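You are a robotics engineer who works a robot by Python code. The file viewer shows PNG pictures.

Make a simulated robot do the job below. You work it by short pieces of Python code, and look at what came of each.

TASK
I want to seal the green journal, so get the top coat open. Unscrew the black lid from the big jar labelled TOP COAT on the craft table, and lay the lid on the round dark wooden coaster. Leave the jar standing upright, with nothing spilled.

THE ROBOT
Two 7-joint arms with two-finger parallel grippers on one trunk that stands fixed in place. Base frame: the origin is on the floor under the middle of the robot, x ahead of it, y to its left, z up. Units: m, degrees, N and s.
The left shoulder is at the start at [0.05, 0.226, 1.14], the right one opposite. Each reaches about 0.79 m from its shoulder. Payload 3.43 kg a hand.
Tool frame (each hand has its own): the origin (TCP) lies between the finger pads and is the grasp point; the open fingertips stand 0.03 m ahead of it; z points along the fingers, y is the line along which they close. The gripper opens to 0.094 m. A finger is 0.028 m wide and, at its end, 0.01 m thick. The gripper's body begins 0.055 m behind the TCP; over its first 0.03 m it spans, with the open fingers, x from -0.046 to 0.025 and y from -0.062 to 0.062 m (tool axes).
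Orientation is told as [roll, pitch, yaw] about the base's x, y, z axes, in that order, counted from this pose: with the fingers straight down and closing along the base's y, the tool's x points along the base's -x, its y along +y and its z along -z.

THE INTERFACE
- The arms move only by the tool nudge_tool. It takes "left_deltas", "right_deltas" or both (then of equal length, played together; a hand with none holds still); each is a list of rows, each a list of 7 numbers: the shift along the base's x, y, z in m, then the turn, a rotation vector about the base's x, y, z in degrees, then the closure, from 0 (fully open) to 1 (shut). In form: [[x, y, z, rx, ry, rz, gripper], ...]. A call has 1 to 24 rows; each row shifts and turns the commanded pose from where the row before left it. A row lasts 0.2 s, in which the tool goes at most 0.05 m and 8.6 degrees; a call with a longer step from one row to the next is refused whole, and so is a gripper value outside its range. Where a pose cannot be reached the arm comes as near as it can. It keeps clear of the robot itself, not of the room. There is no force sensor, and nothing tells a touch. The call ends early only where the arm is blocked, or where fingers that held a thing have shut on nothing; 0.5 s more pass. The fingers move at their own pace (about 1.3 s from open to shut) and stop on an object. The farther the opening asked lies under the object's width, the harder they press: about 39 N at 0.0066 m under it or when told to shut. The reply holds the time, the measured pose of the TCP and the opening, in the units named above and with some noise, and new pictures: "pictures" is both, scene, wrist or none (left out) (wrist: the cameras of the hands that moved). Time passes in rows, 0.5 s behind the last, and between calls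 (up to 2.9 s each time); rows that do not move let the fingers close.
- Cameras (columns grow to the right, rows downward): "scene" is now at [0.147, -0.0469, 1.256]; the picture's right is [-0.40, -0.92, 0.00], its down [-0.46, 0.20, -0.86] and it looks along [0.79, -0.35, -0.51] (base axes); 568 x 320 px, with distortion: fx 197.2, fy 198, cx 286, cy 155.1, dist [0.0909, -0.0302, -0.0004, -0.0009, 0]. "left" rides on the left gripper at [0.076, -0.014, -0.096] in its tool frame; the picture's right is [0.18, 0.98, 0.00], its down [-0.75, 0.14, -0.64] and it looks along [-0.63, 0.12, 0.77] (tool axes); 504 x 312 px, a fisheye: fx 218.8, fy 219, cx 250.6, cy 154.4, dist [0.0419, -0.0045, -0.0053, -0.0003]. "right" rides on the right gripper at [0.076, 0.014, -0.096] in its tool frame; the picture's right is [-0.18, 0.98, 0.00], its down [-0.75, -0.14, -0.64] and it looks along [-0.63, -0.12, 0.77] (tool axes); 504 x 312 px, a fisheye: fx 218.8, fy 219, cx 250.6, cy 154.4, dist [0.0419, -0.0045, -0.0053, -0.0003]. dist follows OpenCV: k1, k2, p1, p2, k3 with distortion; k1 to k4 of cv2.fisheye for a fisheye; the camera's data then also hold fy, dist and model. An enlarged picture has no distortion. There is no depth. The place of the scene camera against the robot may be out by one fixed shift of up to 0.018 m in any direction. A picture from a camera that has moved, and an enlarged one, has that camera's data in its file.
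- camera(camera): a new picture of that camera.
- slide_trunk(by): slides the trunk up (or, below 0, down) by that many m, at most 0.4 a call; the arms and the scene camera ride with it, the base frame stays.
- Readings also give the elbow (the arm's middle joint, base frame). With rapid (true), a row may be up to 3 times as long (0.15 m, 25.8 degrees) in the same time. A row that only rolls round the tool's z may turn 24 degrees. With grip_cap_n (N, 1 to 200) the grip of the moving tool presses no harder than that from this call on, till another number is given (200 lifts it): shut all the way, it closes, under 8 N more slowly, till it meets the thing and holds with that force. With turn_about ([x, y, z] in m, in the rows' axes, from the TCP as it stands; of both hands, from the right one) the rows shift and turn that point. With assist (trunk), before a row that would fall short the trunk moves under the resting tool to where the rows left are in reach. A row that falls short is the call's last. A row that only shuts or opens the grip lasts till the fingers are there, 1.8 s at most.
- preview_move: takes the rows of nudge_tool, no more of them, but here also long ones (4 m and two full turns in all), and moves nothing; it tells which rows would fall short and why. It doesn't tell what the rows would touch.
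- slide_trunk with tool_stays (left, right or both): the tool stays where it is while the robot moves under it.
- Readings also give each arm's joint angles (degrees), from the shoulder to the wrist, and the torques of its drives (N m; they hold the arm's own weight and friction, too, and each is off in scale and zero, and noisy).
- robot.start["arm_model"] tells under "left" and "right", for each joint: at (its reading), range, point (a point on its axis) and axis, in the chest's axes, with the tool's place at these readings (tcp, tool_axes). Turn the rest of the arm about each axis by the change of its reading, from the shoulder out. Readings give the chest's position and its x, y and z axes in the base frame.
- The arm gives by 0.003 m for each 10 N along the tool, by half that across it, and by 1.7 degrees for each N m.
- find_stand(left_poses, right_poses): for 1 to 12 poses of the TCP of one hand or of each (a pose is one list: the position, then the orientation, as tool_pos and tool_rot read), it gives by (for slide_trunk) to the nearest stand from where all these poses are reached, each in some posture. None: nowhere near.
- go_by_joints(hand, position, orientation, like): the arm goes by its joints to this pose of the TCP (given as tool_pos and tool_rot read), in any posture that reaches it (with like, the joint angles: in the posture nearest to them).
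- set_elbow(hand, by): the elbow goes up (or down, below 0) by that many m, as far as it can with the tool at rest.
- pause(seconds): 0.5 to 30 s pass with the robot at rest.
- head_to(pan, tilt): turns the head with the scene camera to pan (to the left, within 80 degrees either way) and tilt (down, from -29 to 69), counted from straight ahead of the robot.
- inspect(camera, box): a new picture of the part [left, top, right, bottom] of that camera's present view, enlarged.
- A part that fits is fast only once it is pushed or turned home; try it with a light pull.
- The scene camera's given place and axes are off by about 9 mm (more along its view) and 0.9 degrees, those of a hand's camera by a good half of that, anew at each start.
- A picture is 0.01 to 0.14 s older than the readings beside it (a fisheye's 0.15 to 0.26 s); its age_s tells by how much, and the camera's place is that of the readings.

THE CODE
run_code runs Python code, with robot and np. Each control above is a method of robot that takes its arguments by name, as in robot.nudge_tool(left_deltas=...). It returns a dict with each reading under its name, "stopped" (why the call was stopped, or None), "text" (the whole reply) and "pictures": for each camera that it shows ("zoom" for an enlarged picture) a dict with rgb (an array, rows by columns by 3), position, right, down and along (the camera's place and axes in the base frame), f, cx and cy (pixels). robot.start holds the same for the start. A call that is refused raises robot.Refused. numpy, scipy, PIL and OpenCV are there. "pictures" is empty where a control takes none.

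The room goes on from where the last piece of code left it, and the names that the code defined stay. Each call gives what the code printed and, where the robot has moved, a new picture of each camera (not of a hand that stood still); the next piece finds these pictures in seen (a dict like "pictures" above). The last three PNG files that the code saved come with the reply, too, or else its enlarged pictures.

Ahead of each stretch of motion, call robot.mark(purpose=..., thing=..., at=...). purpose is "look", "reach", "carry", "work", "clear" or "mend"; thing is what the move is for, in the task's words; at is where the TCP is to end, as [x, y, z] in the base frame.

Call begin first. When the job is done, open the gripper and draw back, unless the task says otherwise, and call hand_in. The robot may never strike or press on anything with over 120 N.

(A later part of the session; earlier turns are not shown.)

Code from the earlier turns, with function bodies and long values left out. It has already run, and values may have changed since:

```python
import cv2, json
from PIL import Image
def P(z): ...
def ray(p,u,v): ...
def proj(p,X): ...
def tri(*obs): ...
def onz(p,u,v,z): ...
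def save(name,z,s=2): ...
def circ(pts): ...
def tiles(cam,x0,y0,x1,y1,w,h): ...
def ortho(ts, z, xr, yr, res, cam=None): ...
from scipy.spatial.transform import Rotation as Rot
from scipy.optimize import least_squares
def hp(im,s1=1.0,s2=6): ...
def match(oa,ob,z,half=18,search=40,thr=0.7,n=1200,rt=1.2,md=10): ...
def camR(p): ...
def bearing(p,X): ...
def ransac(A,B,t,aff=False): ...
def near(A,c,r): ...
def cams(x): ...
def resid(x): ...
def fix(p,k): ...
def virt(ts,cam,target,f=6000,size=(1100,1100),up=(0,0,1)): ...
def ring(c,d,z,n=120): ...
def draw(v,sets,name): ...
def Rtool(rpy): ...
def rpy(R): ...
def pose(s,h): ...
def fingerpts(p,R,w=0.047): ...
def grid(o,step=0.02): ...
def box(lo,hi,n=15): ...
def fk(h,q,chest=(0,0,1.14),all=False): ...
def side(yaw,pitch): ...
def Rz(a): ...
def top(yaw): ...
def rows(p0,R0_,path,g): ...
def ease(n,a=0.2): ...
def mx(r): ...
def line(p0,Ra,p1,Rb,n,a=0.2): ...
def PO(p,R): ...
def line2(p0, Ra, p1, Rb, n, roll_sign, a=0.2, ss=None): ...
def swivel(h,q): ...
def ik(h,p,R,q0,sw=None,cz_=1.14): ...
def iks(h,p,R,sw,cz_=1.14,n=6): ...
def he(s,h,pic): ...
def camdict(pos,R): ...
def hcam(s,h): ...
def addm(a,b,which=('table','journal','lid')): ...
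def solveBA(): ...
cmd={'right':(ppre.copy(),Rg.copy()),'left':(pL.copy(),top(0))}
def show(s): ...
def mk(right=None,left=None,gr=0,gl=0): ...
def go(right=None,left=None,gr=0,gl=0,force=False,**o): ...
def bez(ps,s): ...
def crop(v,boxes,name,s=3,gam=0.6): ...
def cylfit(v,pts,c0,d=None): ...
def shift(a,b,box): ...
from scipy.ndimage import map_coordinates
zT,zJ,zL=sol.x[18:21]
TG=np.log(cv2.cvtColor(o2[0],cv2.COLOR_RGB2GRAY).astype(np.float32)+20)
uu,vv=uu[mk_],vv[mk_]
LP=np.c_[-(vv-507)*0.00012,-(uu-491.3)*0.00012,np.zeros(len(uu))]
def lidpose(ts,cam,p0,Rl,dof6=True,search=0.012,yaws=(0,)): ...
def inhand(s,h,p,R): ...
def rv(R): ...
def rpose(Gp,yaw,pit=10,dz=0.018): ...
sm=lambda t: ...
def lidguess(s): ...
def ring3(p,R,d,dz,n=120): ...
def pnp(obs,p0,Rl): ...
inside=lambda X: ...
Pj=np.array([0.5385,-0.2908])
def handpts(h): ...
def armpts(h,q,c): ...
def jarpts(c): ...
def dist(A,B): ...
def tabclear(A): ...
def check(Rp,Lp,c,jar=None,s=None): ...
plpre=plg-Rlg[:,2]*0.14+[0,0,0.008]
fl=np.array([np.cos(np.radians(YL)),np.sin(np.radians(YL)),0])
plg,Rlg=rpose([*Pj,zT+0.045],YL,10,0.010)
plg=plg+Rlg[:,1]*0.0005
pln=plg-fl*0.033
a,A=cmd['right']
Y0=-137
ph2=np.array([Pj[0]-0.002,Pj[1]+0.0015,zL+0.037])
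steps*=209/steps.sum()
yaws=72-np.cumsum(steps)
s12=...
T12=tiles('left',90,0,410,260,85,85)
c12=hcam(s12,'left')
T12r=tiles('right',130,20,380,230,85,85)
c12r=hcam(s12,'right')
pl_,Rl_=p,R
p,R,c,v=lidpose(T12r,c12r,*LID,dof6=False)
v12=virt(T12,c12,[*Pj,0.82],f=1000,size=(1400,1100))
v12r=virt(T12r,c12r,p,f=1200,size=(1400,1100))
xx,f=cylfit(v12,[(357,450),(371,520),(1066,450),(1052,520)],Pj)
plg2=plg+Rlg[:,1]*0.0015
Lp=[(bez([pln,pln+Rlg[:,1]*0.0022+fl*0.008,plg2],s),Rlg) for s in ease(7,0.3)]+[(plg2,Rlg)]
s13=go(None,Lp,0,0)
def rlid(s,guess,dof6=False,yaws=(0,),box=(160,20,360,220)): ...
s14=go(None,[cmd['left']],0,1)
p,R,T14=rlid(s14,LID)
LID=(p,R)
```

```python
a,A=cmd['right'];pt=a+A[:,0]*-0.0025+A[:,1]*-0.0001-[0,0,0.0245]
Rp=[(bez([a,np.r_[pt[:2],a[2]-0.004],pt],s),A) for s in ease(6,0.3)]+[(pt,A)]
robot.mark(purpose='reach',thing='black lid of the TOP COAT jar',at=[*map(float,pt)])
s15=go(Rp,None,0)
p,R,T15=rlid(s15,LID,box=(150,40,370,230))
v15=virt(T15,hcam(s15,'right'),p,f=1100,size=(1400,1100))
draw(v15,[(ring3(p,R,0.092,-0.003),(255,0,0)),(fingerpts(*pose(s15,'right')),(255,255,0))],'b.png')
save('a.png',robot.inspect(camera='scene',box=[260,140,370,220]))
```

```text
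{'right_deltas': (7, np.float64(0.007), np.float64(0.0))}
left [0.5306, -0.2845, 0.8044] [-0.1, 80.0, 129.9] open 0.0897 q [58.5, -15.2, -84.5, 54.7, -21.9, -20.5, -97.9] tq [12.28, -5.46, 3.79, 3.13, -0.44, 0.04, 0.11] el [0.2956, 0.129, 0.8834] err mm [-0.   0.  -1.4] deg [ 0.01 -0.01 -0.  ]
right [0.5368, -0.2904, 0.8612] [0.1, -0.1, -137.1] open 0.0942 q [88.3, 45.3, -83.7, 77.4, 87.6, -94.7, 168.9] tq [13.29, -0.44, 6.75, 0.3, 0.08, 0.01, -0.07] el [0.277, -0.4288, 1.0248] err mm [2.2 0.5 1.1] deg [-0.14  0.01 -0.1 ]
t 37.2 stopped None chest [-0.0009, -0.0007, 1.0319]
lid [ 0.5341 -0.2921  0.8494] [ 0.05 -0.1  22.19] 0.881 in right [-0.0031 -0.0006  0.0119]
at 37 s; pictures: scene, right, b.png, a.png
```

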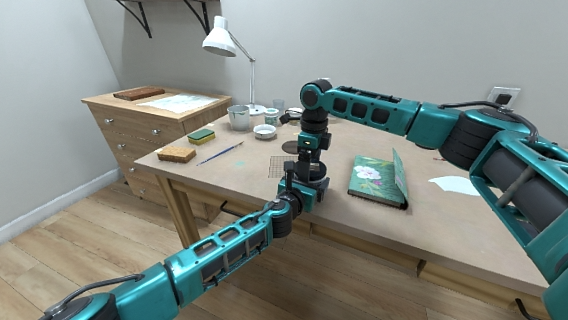

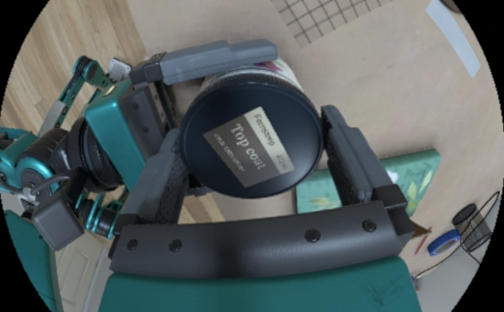

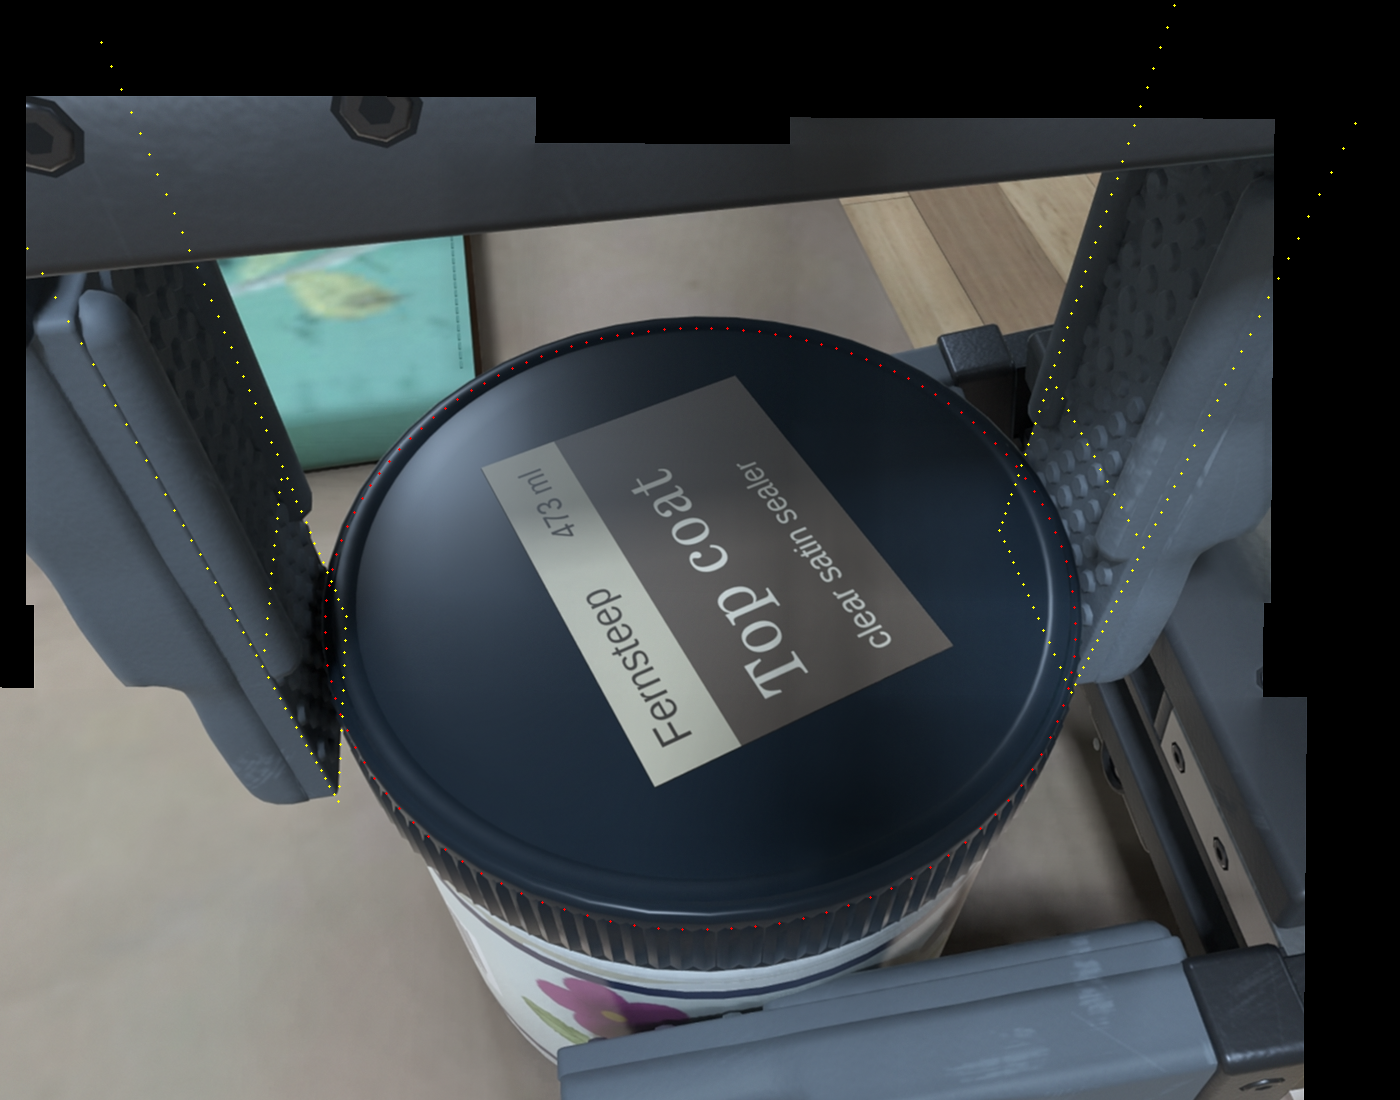

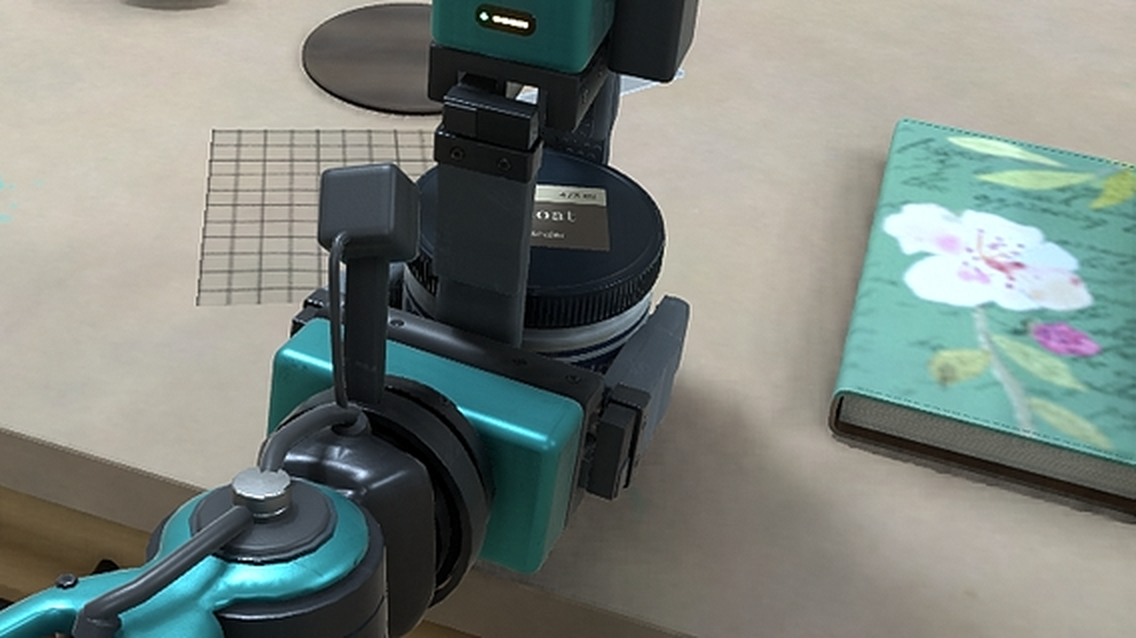

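```python
def plane(v,a,b):
    o,d1=ray(v,*a);_,d2=ray(v,*b);n=np.cross(d1,d2);return o,n/np.linalg.norm(n)
rowsA=[];rhs=[]
for v_,s_,a_,b_ in ((v15,s15,(1150,660),(1305,930)),(v12,s12,(495,1100),(1400,1030))):
    o,n_=plane(v_,a_,b_);pl_,Rl_=pose(s_,'left');o=Rl_.T@(o-pl_);n_=Rl_.T@n_;print(n_);rowsA.append(n_[[0,2]]);rhs.append(n_@o)
xz=np.linalg.solve(rowsA,rhs);print('edge in left tool x,z',xz)
pl_,Rl_=pose(s15,'left');Eg=pl_+Rl_@[xz[0],0,xz[1]];print(Eg,'horizontal from right TCP',(pose(s15,'right')[0]-Eg)@fl,'from lid',(p-Eg)@fl)
save('a.png',robot.inspect(camera='right',box=[130,70,220,170]))
save('b.png',robot.inspect(camera='left',box=[190,110,360,230]))
```

```text
[-0.3719 -0.0884  0.9241]
[-0.6529 -0.0068 -0.7574]
edge in left tool x,z [ 0.0218 -0.0525]
[ 0.4998 -0.2478  0.835 ] horizontal from right TCP 0.056375968003598335 from lid 0.05597286419653723
at 37 s; pictures: a.png, b.png
```

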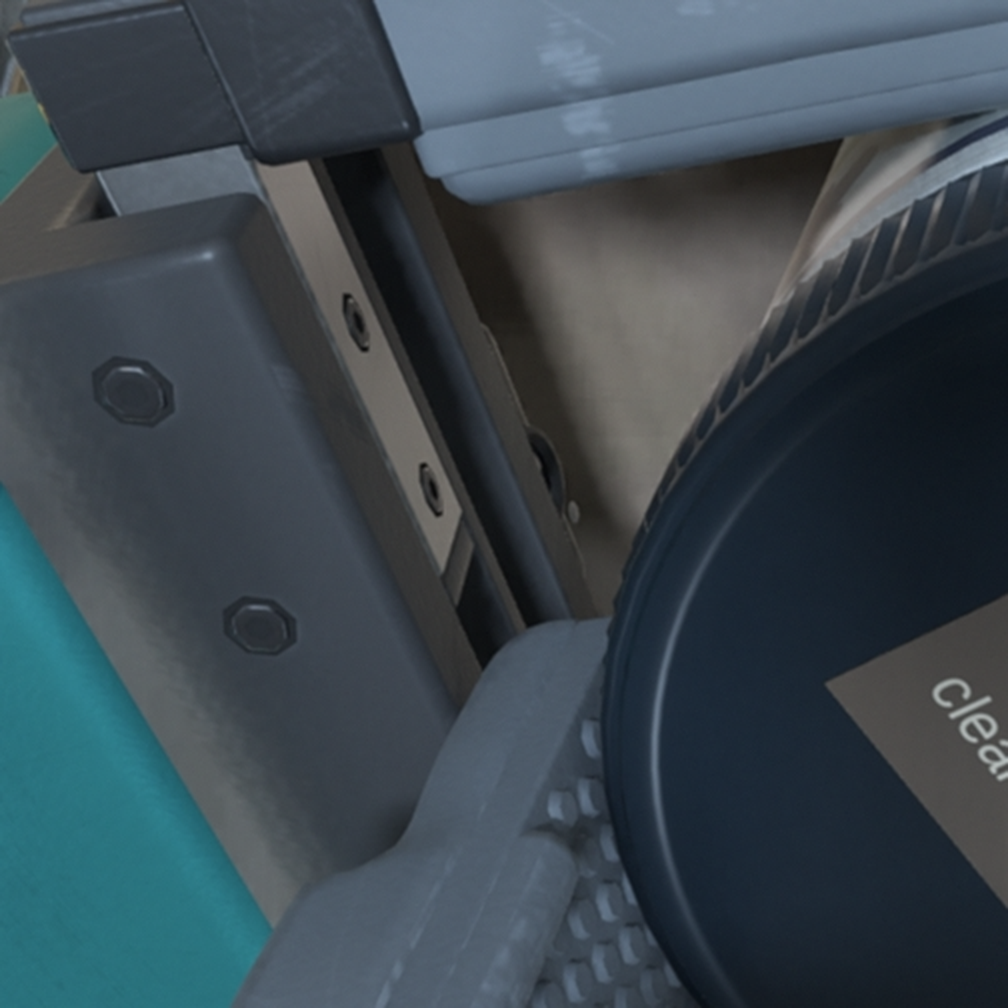

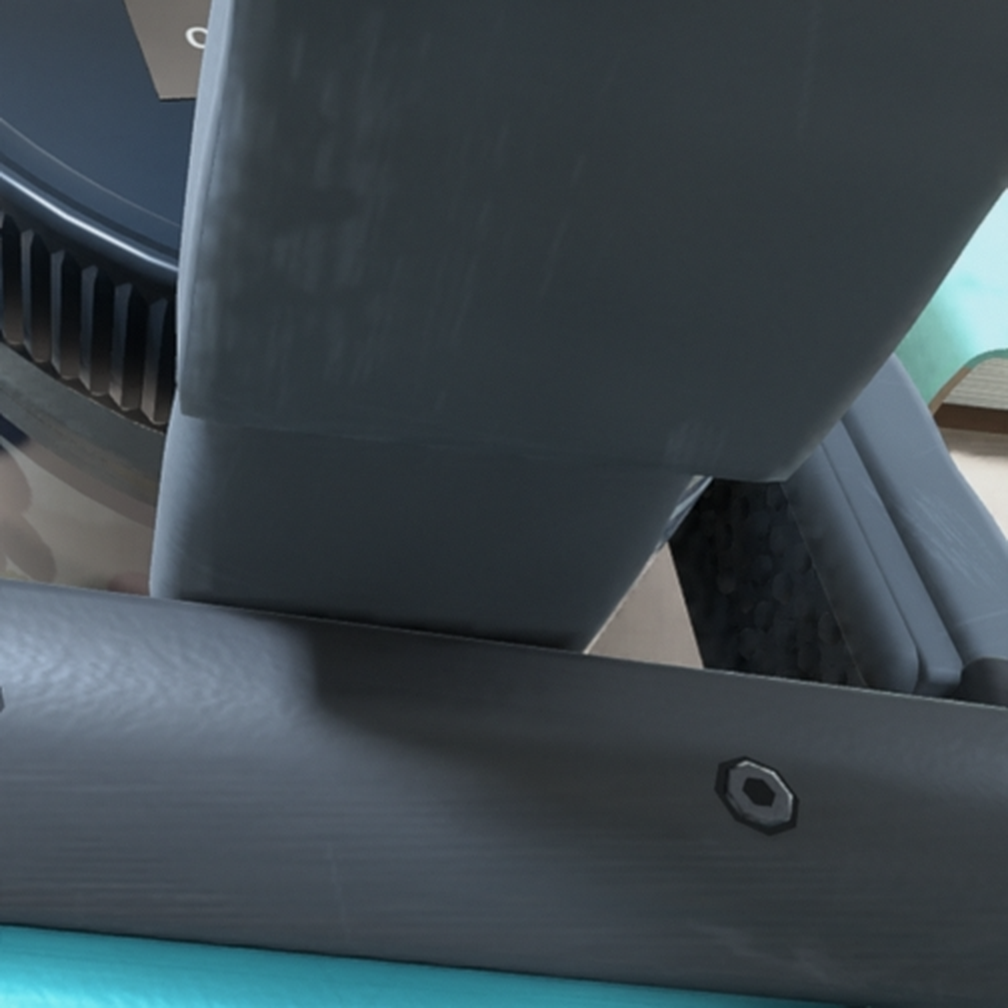

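```python
pt2=pt+A[:,0]*-0.0012+[0,0,0.0025]
s16=go([(pt2,A),(pt2,A),(pt2,A)],None,[0,0,1])
p16,R16,_=rlid(s16,LID,box=(150,40,370,230))
jl0=robot.inspect(camera='right',box=[150,30,330,130])
robot.mark(purpose='work',thing='black lid of the TOP COAT jar (unscrew)',at=[*map(float,pt2+[0,0,0.004])])
th=np.cumsum([4,7,8.5,8.5,8.5,8.5,5]);pitchT=0.004
Rp=[(pt2+[0,0,pitchT*t/360],top(Y0+t)) for t in th];Rp.append(Rp[-1])
s17=go(Rp,None,1)
p17,R17,_=rlid(s17,(p16,R16),yaws=range(0,56,5),box=(150,40,370,230))
jl1=robot.inspect(camera='right',box=[150,30,330,130])
save('a.png',robot.inspect(camera='scene',box=[260,140,370,220]))
save('b.png',robot.inspect(camera='left',box=[120,20,380,230]))
```

```text
{'right_deltas': (3, np.float64(0.0028), np.float64(0.0))}
left [0.5303, -0.2844, 0.8044] [-0.1, 79.9, 129.9] open 0.0897 q [58.5, -15.1, -84.7, 54.8, -21.7, -20.5, -97.9] tq [12.74, -5.99, 4.26, 2.46, -0.21, 0.0, 0.1] el [0.2959, 0.1277, 0.8831] err mm [-0.3  0.1 -1.4] deg [ 0.09  0.05 -0.  ]
right [0.5361, -0.2916, 0.8618] [0.0, -0.1, -137.1] open 0.0915 q [88.4, 45.7, -83.5, 77.8, 87.8, -94.9, 169.1] tq [13.56, -0.28, 6.31, 0.65, 0.09, 0.03, -0.04] el [0.2767, -0.4308, 1.0262] err mm [ 2.4  0.2 -0.8] deg [-0.07  0.07 -0.1 ]
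t 38.5 stopped None chest [-0.0009, -0.0007, 1.0322]
lid [ 0.5345 -0.293   0.8467] [ 0.05 -0.1  21.92] 0.903 in right [-0.0021 -0.0001  0.0151]
{'right_deltas': (8, np.float64(0.0001), np.float64(8.5))}
left [0.5305, -0.2848, 0.8046] [-0.1, 80.0, 130.0] open 0.0897 q [58.3, -15.3, -84.4, 54.6, -22.2, -20.5, -97.8] tq [12.59, -5.02, 3.98, 2.19, -0.3, -0.14, 0.14] el [0.2955, 0.1248, 0.8834] err mm [-0.1 -0.3 -1.2] deg [ 0.01 -0.01  0.1 ]
right [0.5355, -0.292, 0.8633] [0.0, 0.3, -87.1] open 0.0915 q [88.2, 45.7, -83.2, 77.6, 87.8, -95.1, 118.8] tq [13.45, -0.12, 6.54, 0.3, -0.1, -0.03, -0.13] el [0.2767, -0.4308, 1.0262] err mm [ 1.8 -0.2  0.2] deg [ 0.3   0.02 -0.1 ]
t 40.3 stopped None chest [-0.0009, -0.0007, 1.0326]
lid [ 0.5355 -0.294   0.8481] [ 0.09 -0.07 71.78] 0.813 in right [-0.0021 -0.0001  0.0151]
at 40 s; pictures: scene, right, a.png, b.png
```

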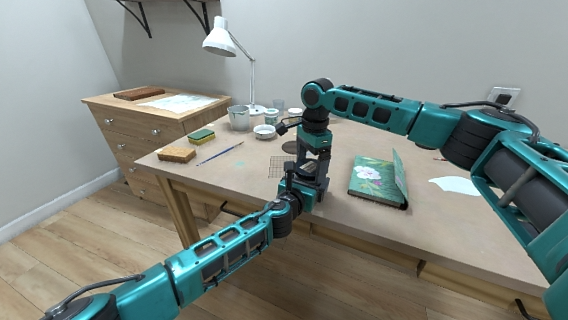

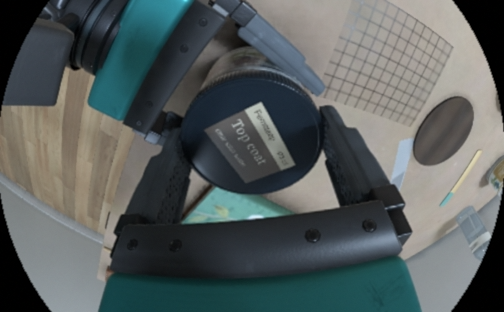

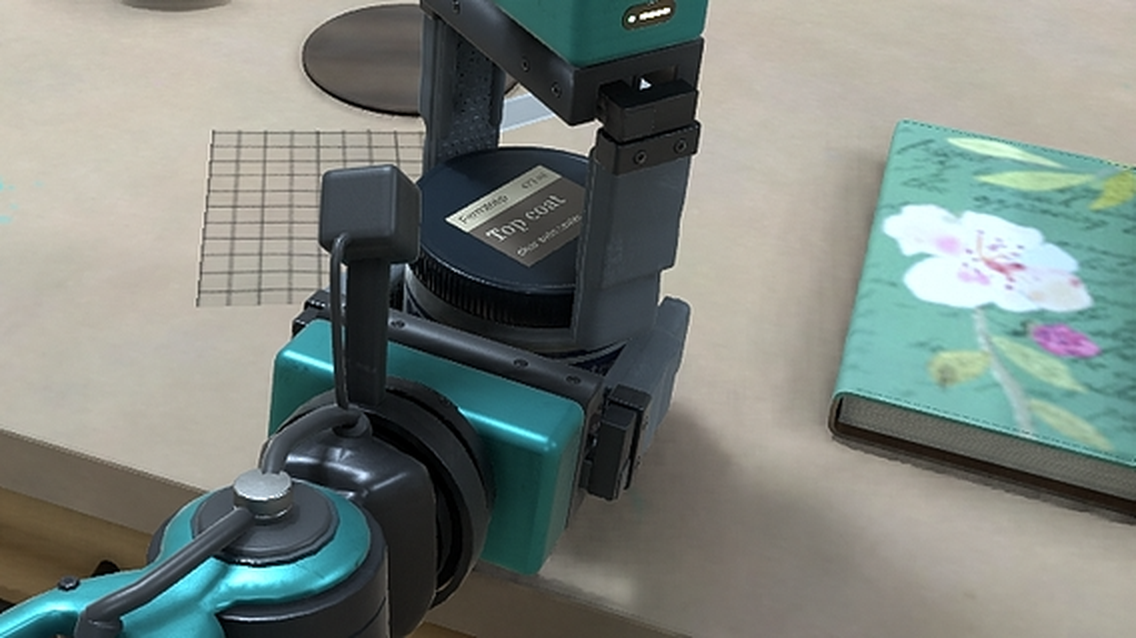

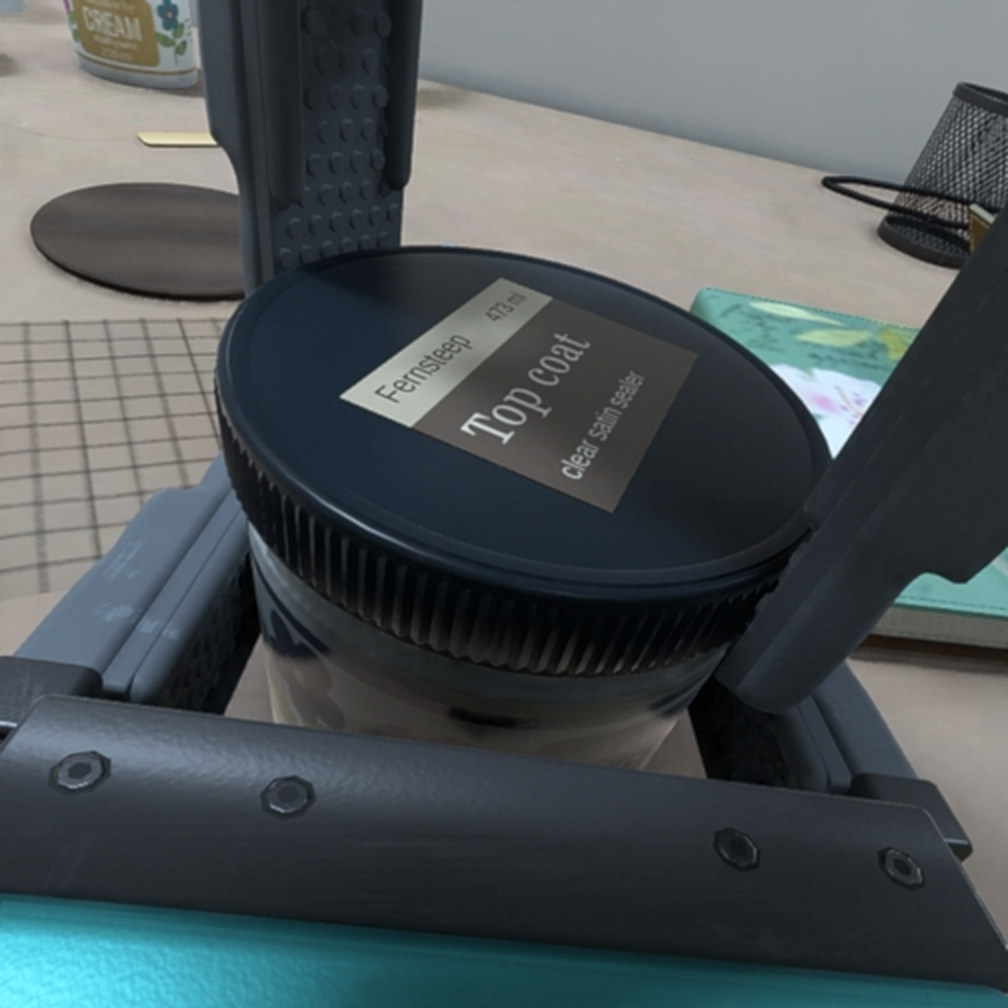

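```python
def unwrap(ts,cam,c,a0,a1,z0=0.02,z1=0.105,r=0.0451,res=0.0002):
    ang=np.radians(np.arange(a0,a1,np.degrees(res/r)));zs=zT+np.arange(z1,z0,-res)
    Aa,Z=np.meshgrid(ang,zs);W=np.stack([c[0]+r*np.cos(Aa.ravel()),c[1]+r*np.sin(Aa.ravel()),Z.ravel()],1)
    acc=np.zeros(Aa.shape+(3,));ws=np.zeros(Aa.shape)
    for p_ in ts:
        q=dict(p_);q.update(cam);uv=proj(q,W).reshape(Aa.shape+(2,)).astype(np.float32);h,w=p_['rgb'].shape[:2]
        wt=np.clip(np.minimum(np.minimum(uv[...,0],w-1-uv[...,0]),np.minimum(uv[...,1],h-1-uv[...,1])),0,40)
        acc+=cv2.remap(p_['rgb'],uv[...,0],uv[...,1],cv2.INTER_LINEAR)*wt[...,None];ws+=wt
    return (255*(acc/np.maximum(ws,1e-6)[...,None]/255)**0.6).astype(np.uint8)
T17=tiles('left',140,50,360,230,85,85);c17=hcam(s17,'left')
pl17,Rl17,c,v=lidpose(T17,c17,p17,R17,dof6=False);print(pl17,rv(Rl17),c,inhand(s17,'left',pl17,Rl17)[0])
Image.fromarray(np.hstack([unwrap(T12,c12,Pj+Rlg[:2,1]*0.0015,65,185),unwrap(T17,c17,pl17,65,185)])).save('a.png')
```

```text
[ 0.5366 -0.2911  0.8467] [ 0.09 -0.07 69.32] 0.6205316185951233 [ 0.0429 -0.0006  0.0013]
at 40 s; pictures: a.png
```

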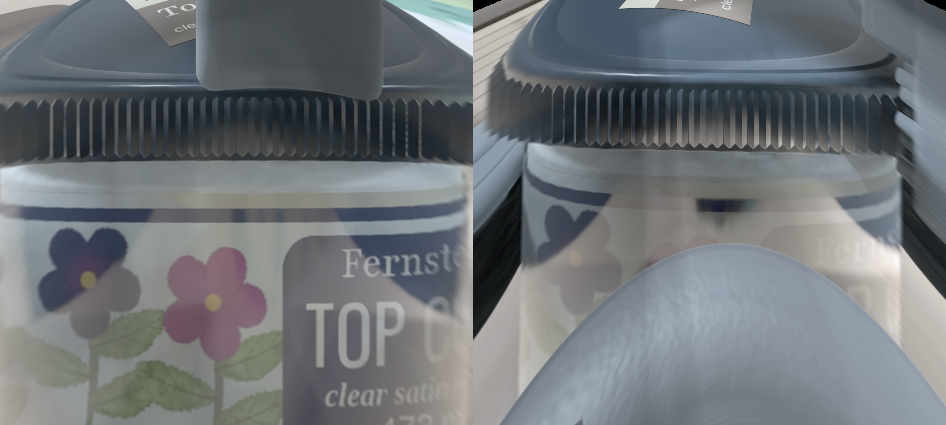

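```python
def lidpose(ts,cam,p0,Rl,dof6=True,search=0.008,yaws=(0,)):
    d=np.linalg.norm(p0-cam['position']);v=virt(ts,cam,p0,f=d/0.00016,size=(800,800));I=np.log(cv2.cvtColor(v['rgb'],cv2.COLOR_RGB2GRAY).astype(np.float32)+20)
    def nz(a): return (a-a.mean())/(a.std()+1e-9)
    def dog(I,s): return cv2.GaussianBlur(I,(0,0),s)-cv2.GaussianBlur(I,(0,0),s*3)
    def samp(Ib,p,R,k=1): uv=proj(v,p+LP[::k]@R.T);return map_coordinates(Ib,[uv[:,1],uv[:,0]],order=1,mode='nearest')
    Ib=dog(I,6);Tb=nz(dog(TG,9)[vv,uu][::13]);best=(-9,)
    for yw in yaws:
        for a in np.arange(-search,search+1e-6,0.001):
            for b in np.arange(-search,search+1e-6,0.001):
                c=(nz(samp(Ib,p0+[a,b,0],Rz(yw)@Rl,13))*Tb).mean()
                if c>best[0]: best=(c,p0+[a,b,0],Rz(yw)@Rl)
    _,p,R=best
    for sg in (5,2.5,1.3):
        Ib=dog(I,sg);Tb=nz(dog(TG,sg*1.6)[vv,uu])
        def up(x): return p+x[:3]*0.001,Rot.from_rotvec(x[3:]*([1,1,1] if dof6 else [0,0,1]),degrees=True).as_matrix()@R
        s=least_squares(lambda x:nz(samp(Ib,*up(x-100)))-Tb,np.ones(6)*100,diff_step=0.0002,loss='soft_l1',f_scale=0.5)
        p,R=up(s.x-100)
    return p,R,float(1-np.mean(s.fun**2)/2),v
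pl17,Rl17,c,v=lidpose(T17,c17,p17,R17,dof6=False);print(pl17,rv(Rl17),c,inhand(s17,'left',pl17,Rl17)[0])
p17,R17,_=rlid(s17,(p17,R17),box=(150,40,370,230))
steps=np.array([8]+[17]*16+[8.]);th=50+np.cumsum(steps);print(th[-1])
a,A=cmd['right']
Rp=[(a+[0,0,0.0015 if i<len(th)-1 else 0.0035],top(Y0+t)) for i,t in enumerate(th)];Rp.append(Rp[-1])
s18=go(Rp,None,1)
p18,R18,_=rlid(s18,(p17+[0,0,0.003],Rz(288)@R17),box=(150,40,370,230))
T18=tiles('left',140,30,360,230,85,85);c18=hcam(s18,'left')
Image.fromarray(np.hstack([unwrap(T12,c12,Pj+Rlg[:2,1]*0.0015,65,185),unwrap(T17,c17,pl17,65,185),unwrap(T18,c17,pl17,65,185)])).save('a.png')
save('b.png',robot.inspect(camera='scene',box=[260,140,370,220]))
```

```text
[ 0.5378 -0.2941  0.8464] [ 0.09 -0.07 69.43] 0.6350168585777283 [0.0432 0.0004 0.0043]
lid [ 0.5355 -0.2942  0.8479] [ 0.09 -0.07 71.91] 0.939 in right [-0.0023 -0.0001  0.0154]
338.0
{'right_deltas': (19, np.float64(0.002), np.float64(17.0))}
left [0.5301, -0.2846, 0.8046] [-0.4, 80.0, 129.7] open 0.0897 q [58.6, -15.2, -84.9, 54.8, -21.9, -20.7, -97.6] tq [13.19, -4.61, 4.09, 2.19, -0.27, -0.14, 0.09] el [0.2967, 0.1278, 0.8808] err mm [-0.5 -0.1 -1.2] deg [ 0.04 -0.05  0.09]
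right [0.535, -0.2915, 0.8676] [-0.1, 0.1, -158.7] open 0.0915 q [89.3, 45.8, -84.0, 77.8, 88.4, -95.0, -169.3] tq [12.39, 1.36, 5.88, 0.74, -0.07, -0.37, -0.13] el [0.2736, -0.4307, 1.0318] err mm [1.3 0.3 1. ] deg [ 0.13 -0.06  0.3 ]
t 44.2 stopped None chest [-0.0009, -0.0006, 1.0322]
lid [ 0.533  -0.2922  0.8525] [ 0.03 -0.1   0.34] 0.955 in right [-0.0021 -0.0001  0.0151]
at 44 s; pictures: scene, right, a.png, b.png
```

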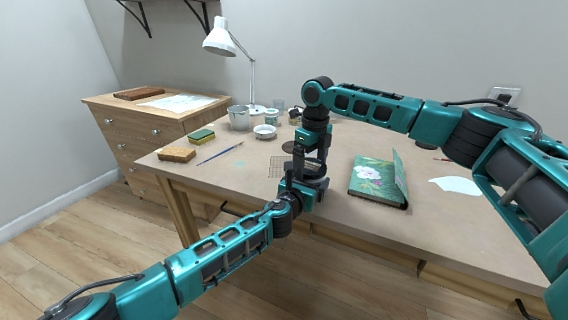

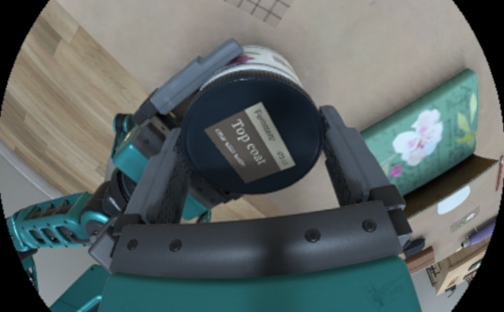

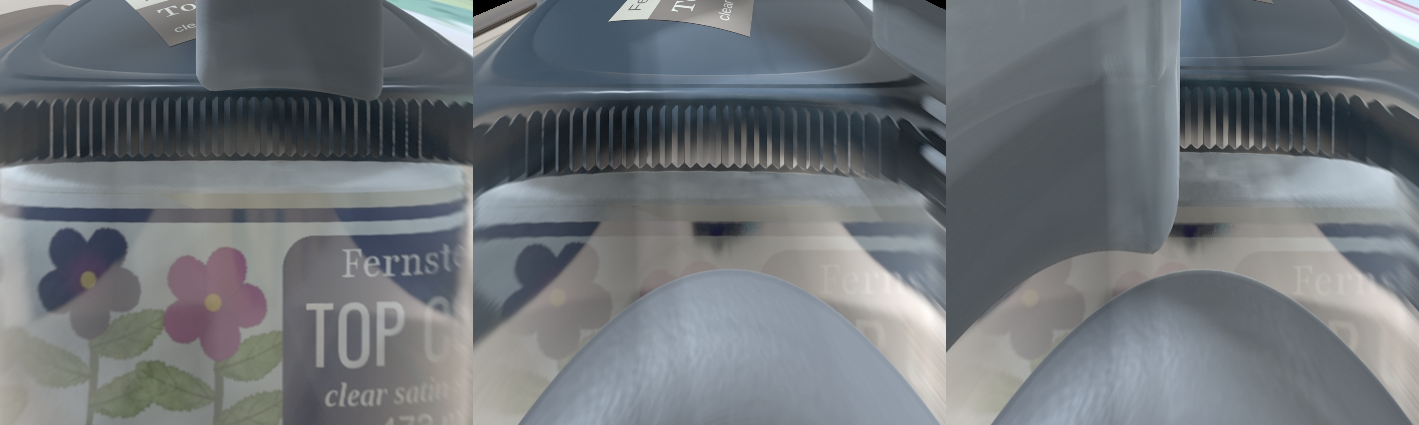

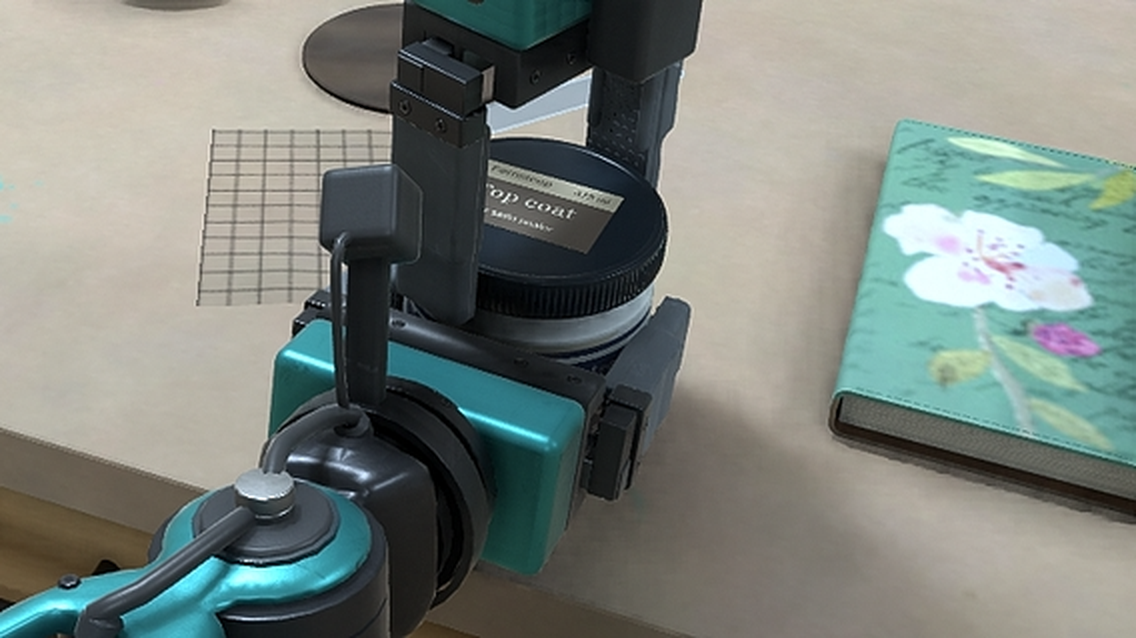

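```python
a,A=cmd['right']
s19=go([(a+[0,0,0.002],A),(a+[0,0,0.004],A),(a+[0,0,0.004],A)],None,1)
T19=tiles('left',140,30,360,230,85,85)
p19,R19,_=rlid(s19,(p18,R18),box=(150,40,370,230))
U=[unwrap(T,c17,pl17,110,185,0.045,0.105,res=0.0001) for T in(T18,T19)]
Image.fromarray(np.hstack(U)).save('a.png')
save('b.png',robot.inspect(camera='scene',box=[260,140,370,220]))
```

```text
{'right_deltas': (3, np.float64(0.002), np.float64(0.0))}
left [0.5291, -0.2863, 0.8064] [-0.9, 80.2, 129.0] open 0.0897 q [58.6, -15.2, -84.9, 55.0, -22.0, -20.8, -97.6] tq [12.29, -3.35, 4.58, 1.17, -0.18, -0.4, 0.14] el [0.2967, 0.1278, 0.8808] err mm [-1.5 -1.8  0.6] deg [-0.06 -0.25 -0.11]
right [0.5339, -0.2916, 0.867] [0.0, 0.2, -158.8] open 0.0915 q [89.3, 46.1, -83.9, 78.3, 88.3, -95.1, -169.0] tq [15.23, 0.53, 6.94, 0.9, 0.27, -0.77, -0.11] el [0.2748, -0.4311, 1.0298] err mm [ 0.2  0.2 -3.6] deg [ 0.07 -0.19  0.2 ]
t 45.1 stopped None chest [-0.0007, -0.0008, 1.0322]
lid [ 0.5319 -0.2923  0.8518] [ 0.03 -0.1   0.17] 0.957 in right [-0.0021 -0.0001  0.0152]
at 45 s; pictures: scene, a.png, b.png
```

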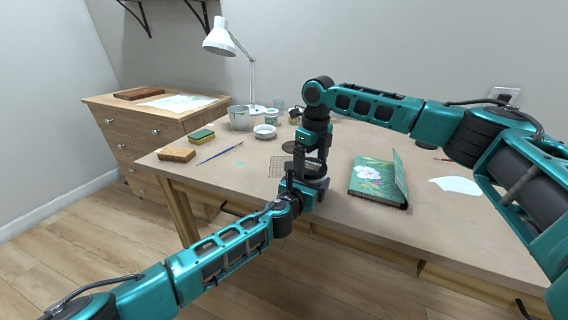

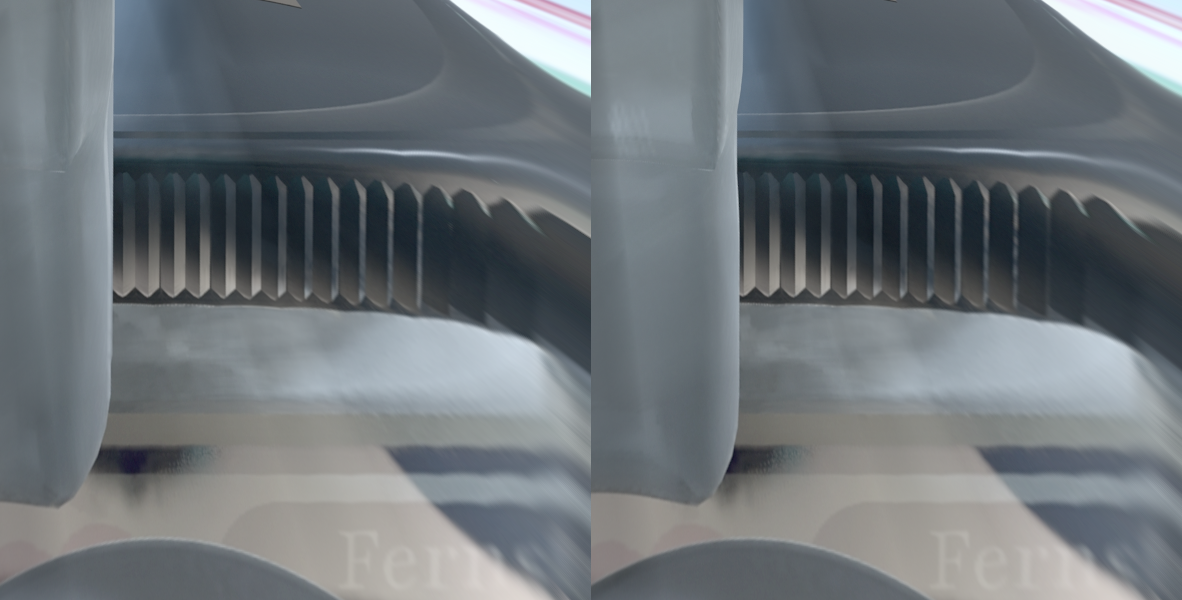

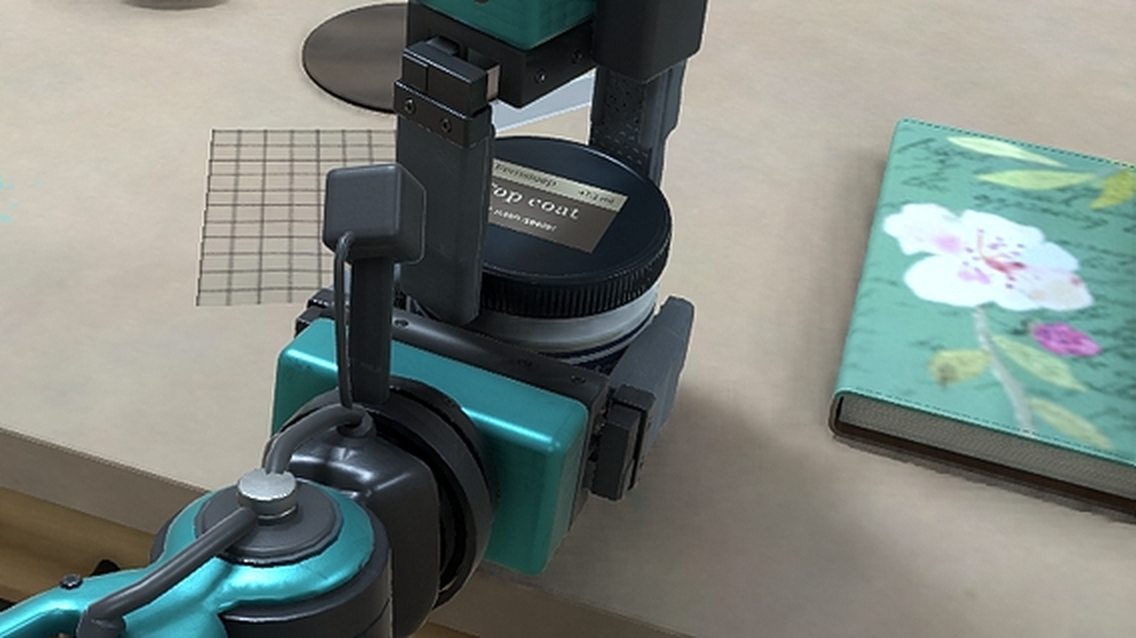

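```python
s20=go([(a,A),(a,A),(a,A)],None,[1,1,0])
p20,R20,_=rlid(s20,(p18,R18),box=(150,40,370,230))
pE=a.copy()
steps=np.array([4,8]+[22.5]*14+[8,3.]);steps*=338/steps.sum();th=338-np.cumsum(steps)
Rp=[(a+[0,0,0.007],A)]+[(a+[0,0,0.016 if i==0 else 0.021],top(Y0+t)) for i,t in enumerate(th)];Rp.append(Rp[-1])
robot.mark(purpose='reach',thing='black lid of the TOP COAT jar (new grip for the second turn)',at=[*map(float,a)])
s21=go(Rp,None,0)
p21,R21,_=rlid(s21,(p18,R18),box=(150,20,370,220))
```

```text
{'right_deltas': (3, np.float64(0.004), np.float64(0.0))}
left [0.5305, -0.2841, 0.806] [0.5, 80.2, 130.6] open 0.0897 q [58.8, -15.1, -84.9, 55.0, -21.6, -20.7, -97.6] tq [12.25, -4.68, 4.43, 2.67, -0.55, -0.17, 0.07] el [0.2967, 0.1278, 0.8808] err mm [-0.1  0.4  0.2] deg [-0.21 -0.06  0.11]
right [0.5354, -0.2913, 0.8675] [-0.1, 0.1, -158.8] open 0.094 q [90.6, 46.0, -86.0, 77.9, 89.5, -94.4, -169.1] tq [13.46, 0.25, 6.21, 0.55, 0.11, -0.04, -0.04] el [0.2754, -0.4298, 1.0359] err mm [1.7 0.5 0.9] deg [ 0.13 -0.06  0.2 ]
t 46.2 stopped None chest [0.0007, 0.0003, 1.0306]
lid [ 0.5342 -0.291   0.8524] [ 0.03 -0.1   0.29] 0.954 in right [-0.0011 -0.0007  0.0151]
{'right_deltas': (20, np.float64(0.009), np.float64(22.5))}
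left [0.5305, -0.2841, 0.8061] [0.3, 80.1, 130.4] open 0.0897 q [59.0, -15.0, -85.0, 55.2, -21.3, -20.8, -97.7] tq [12.52, -6.19, 3.75, 2.76, -0.4, 0.16, 0.07] el [0.2983, 0.1288, 0.8831] err mm [-0.1  0.4  0.3] deg [-0.11 -0.02  0.1 ]
right [0.5328, -0.2898, 0.8869] [0.0, 0.0, -137.4] open 0.0941 q [92.9, 45.7, -85.6, 77.7, 90.6, -96.7, 169.5] tq [13.2, 0.01, 6.39, 0.62, -0.01, 0.07, -0.09] el [0.2752, -0.4302, 1.0434] err mm [-0.9  2.  -0.7] deg [ 0.   0.  -0.4]
t 50.4 stopped None chest [0.0001, -0.0001, 1.0287]
lid [ 0.5325 -0.2915  0.8516] [ 0.03 -0.1  -0.65] 0.948 in right [-0.0014  0.0011  0.0353]
at 50 s; pictures: scene, right, 600_zoom.png, 601_zoom.png, 602_zoom.png
```

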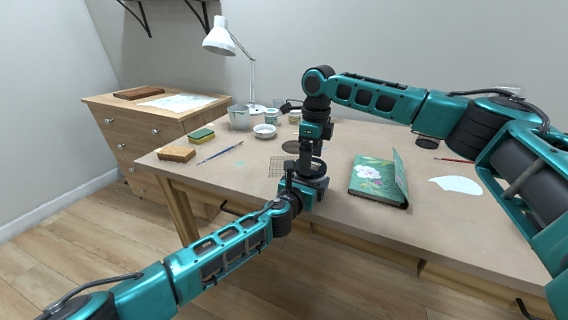

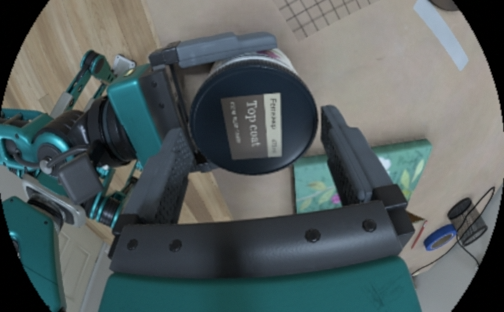

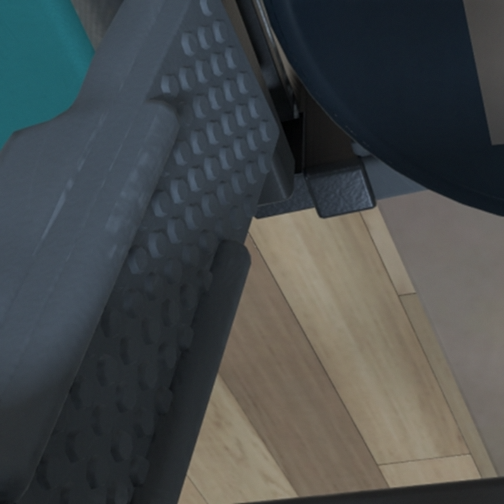

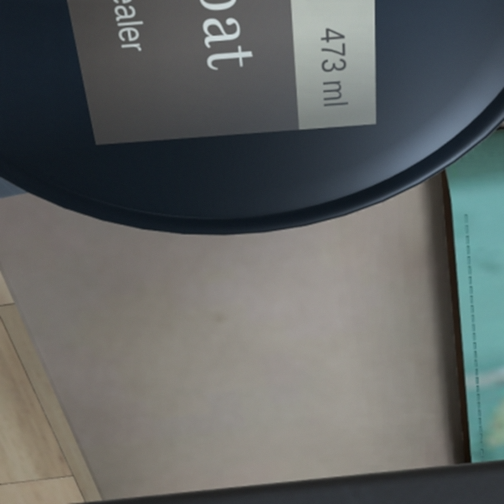

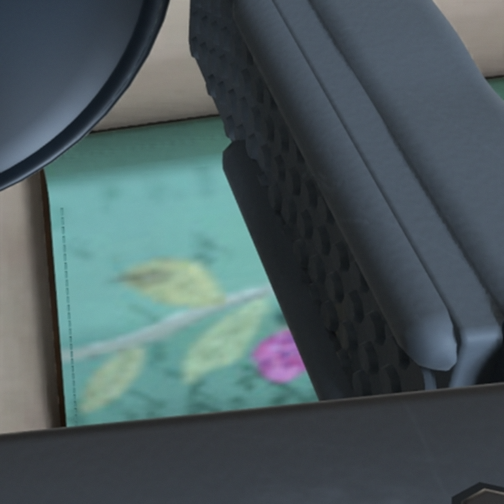

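```python
a,A=cmd['right'];pt3=a+A[:,1]*0.0009+A[:,0]*-0.0003-[0,0,0.0205]
Rp=[(bez([a,np.r_[pt3[:2],a[2]-0.003],pt3],s),A) for s in ease(5,0.3)]+[(pt3,A)]
s22=go(Rp,None,0)
p22,R22,_=rlid(s22,(p21,R21),box=(150,40,370,230))
assert inhand(s22,'right',p22,R22)[0][2]<0.019
robot.mark(purpose='work',thing='black lid of the TOP COAT jar (unscrew)',at=[*map(float,pt3+[0,0,0.006])])
steps=np.array([8]+[18.4]*17+[8.]);steps[1:-1]*=(338-16)/steps[1:-1].sum();th=np.cumsum(steps)
Rp=[(pt3,A)]+[(pt3+[0,0,0.0025 if i<len(th)-1 else 0.005],top(Y0+t)) for i,t in enumerate(th)];Rp.append((pt3+[0,0,0.0075],Rp[-1][1]));Rp.append(Rp[-1])
s23=go(Rp,None,1)
p23,R23,_=rlid(s23,(p22+[0,0,0.005],Rz(338)@R22),box=(150,40,370,230))
T23=tiles('left',140,20,360,230,85,85)
Image.fromarray(np.hstack([unwrap(T,c17,pl17,110,185,0.045,0.115,res=0.0001) for T in(T18,T23)])).save('a.png')
save('b.png',robot.inspect(camera='scene',box=[260,140,370,220]))
```

```text
{'right_deltas': (6, np.float64(0.0077), np.float64(0.0))}
left [0.5305, -0.2841, 0.8061] [0.3, 80.1, 130.5] open 0.0897 q [59.0, -15.0, -85.0, 55.2, -21.3, -20.8, -97.7] tq [12.08, -6.25, 4.08, 2.78, -0.5, 0.09, 0.11] el [0.2983, 0.1288, 0.8831] err mm [-0.1  0.4  0.3] deg [-0.11 -0.03  0.2 ]
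right [0.5363, -0.2926, 0.8673] [0.0, 0.0, -137.3] open 0.0941 q [90.8, 45.7, -86.0, 77.5, 89.6, -94.6, 169.0] tq [13.41, -0.55, 6.2, 0.45, -0.02, 0.14, 0.0] el [0.2768, -0.4304, 1.0332] err mm [2.2 0.  0.2] deg [ 0.   0.  -0.3]
t 51.7 stopped None chest [0.0002, -0.0001, 1.0287]
lid [ 0.5346 -0.2929  0.8501] [ 0.03 -0.1  -0.04] 0.94 in right [-0.0015 -0.0009  0.0172]
{'right_deltas': (22, np.float64(0.0025), np.float64(18.94))}
left [0.5305, -0.2845, 0.8061] [0.3, 80.1, 130.5] open 0.0897 q [59.0, -15.1, -85.0, 55.1, -21.3, -20.9, -97.6] tq [11.81, -5.39, 4.04, 2.5, -0.46, 0.08, 0.06] el [0.2988, 0.1251, 0.8828] err mm [-0.1  0.   0.3] deg [-0.11 -0.03  0.2 ]
right [0.5361, -0.2936, 0.8745] [-0.1, 0.2, -159.1] open 0.0908 q [92.3, 46.0, -86.9, 77.6, 90.6, -94.8, -169.2] tq [13.78, -0.82, 6.42, 0.04, -0.03, 0.04, 0.03] el [0.2778, -0.4293, 1.0404] err mm [ 2.  -1.  -0.1] deg [ 0.16 -0.15 -0.1 ]
t 56.8 stopped None chest [0.0002, -0.0002, 1.0286]
lid [ 0.5345 -0.294   0.8589] [  0.01  -0.11 -21.87] 0.948 in right [-0.0017 -0.0001  0.0156]
at 57 s; pictures: scene, right, a.png, b.png
```

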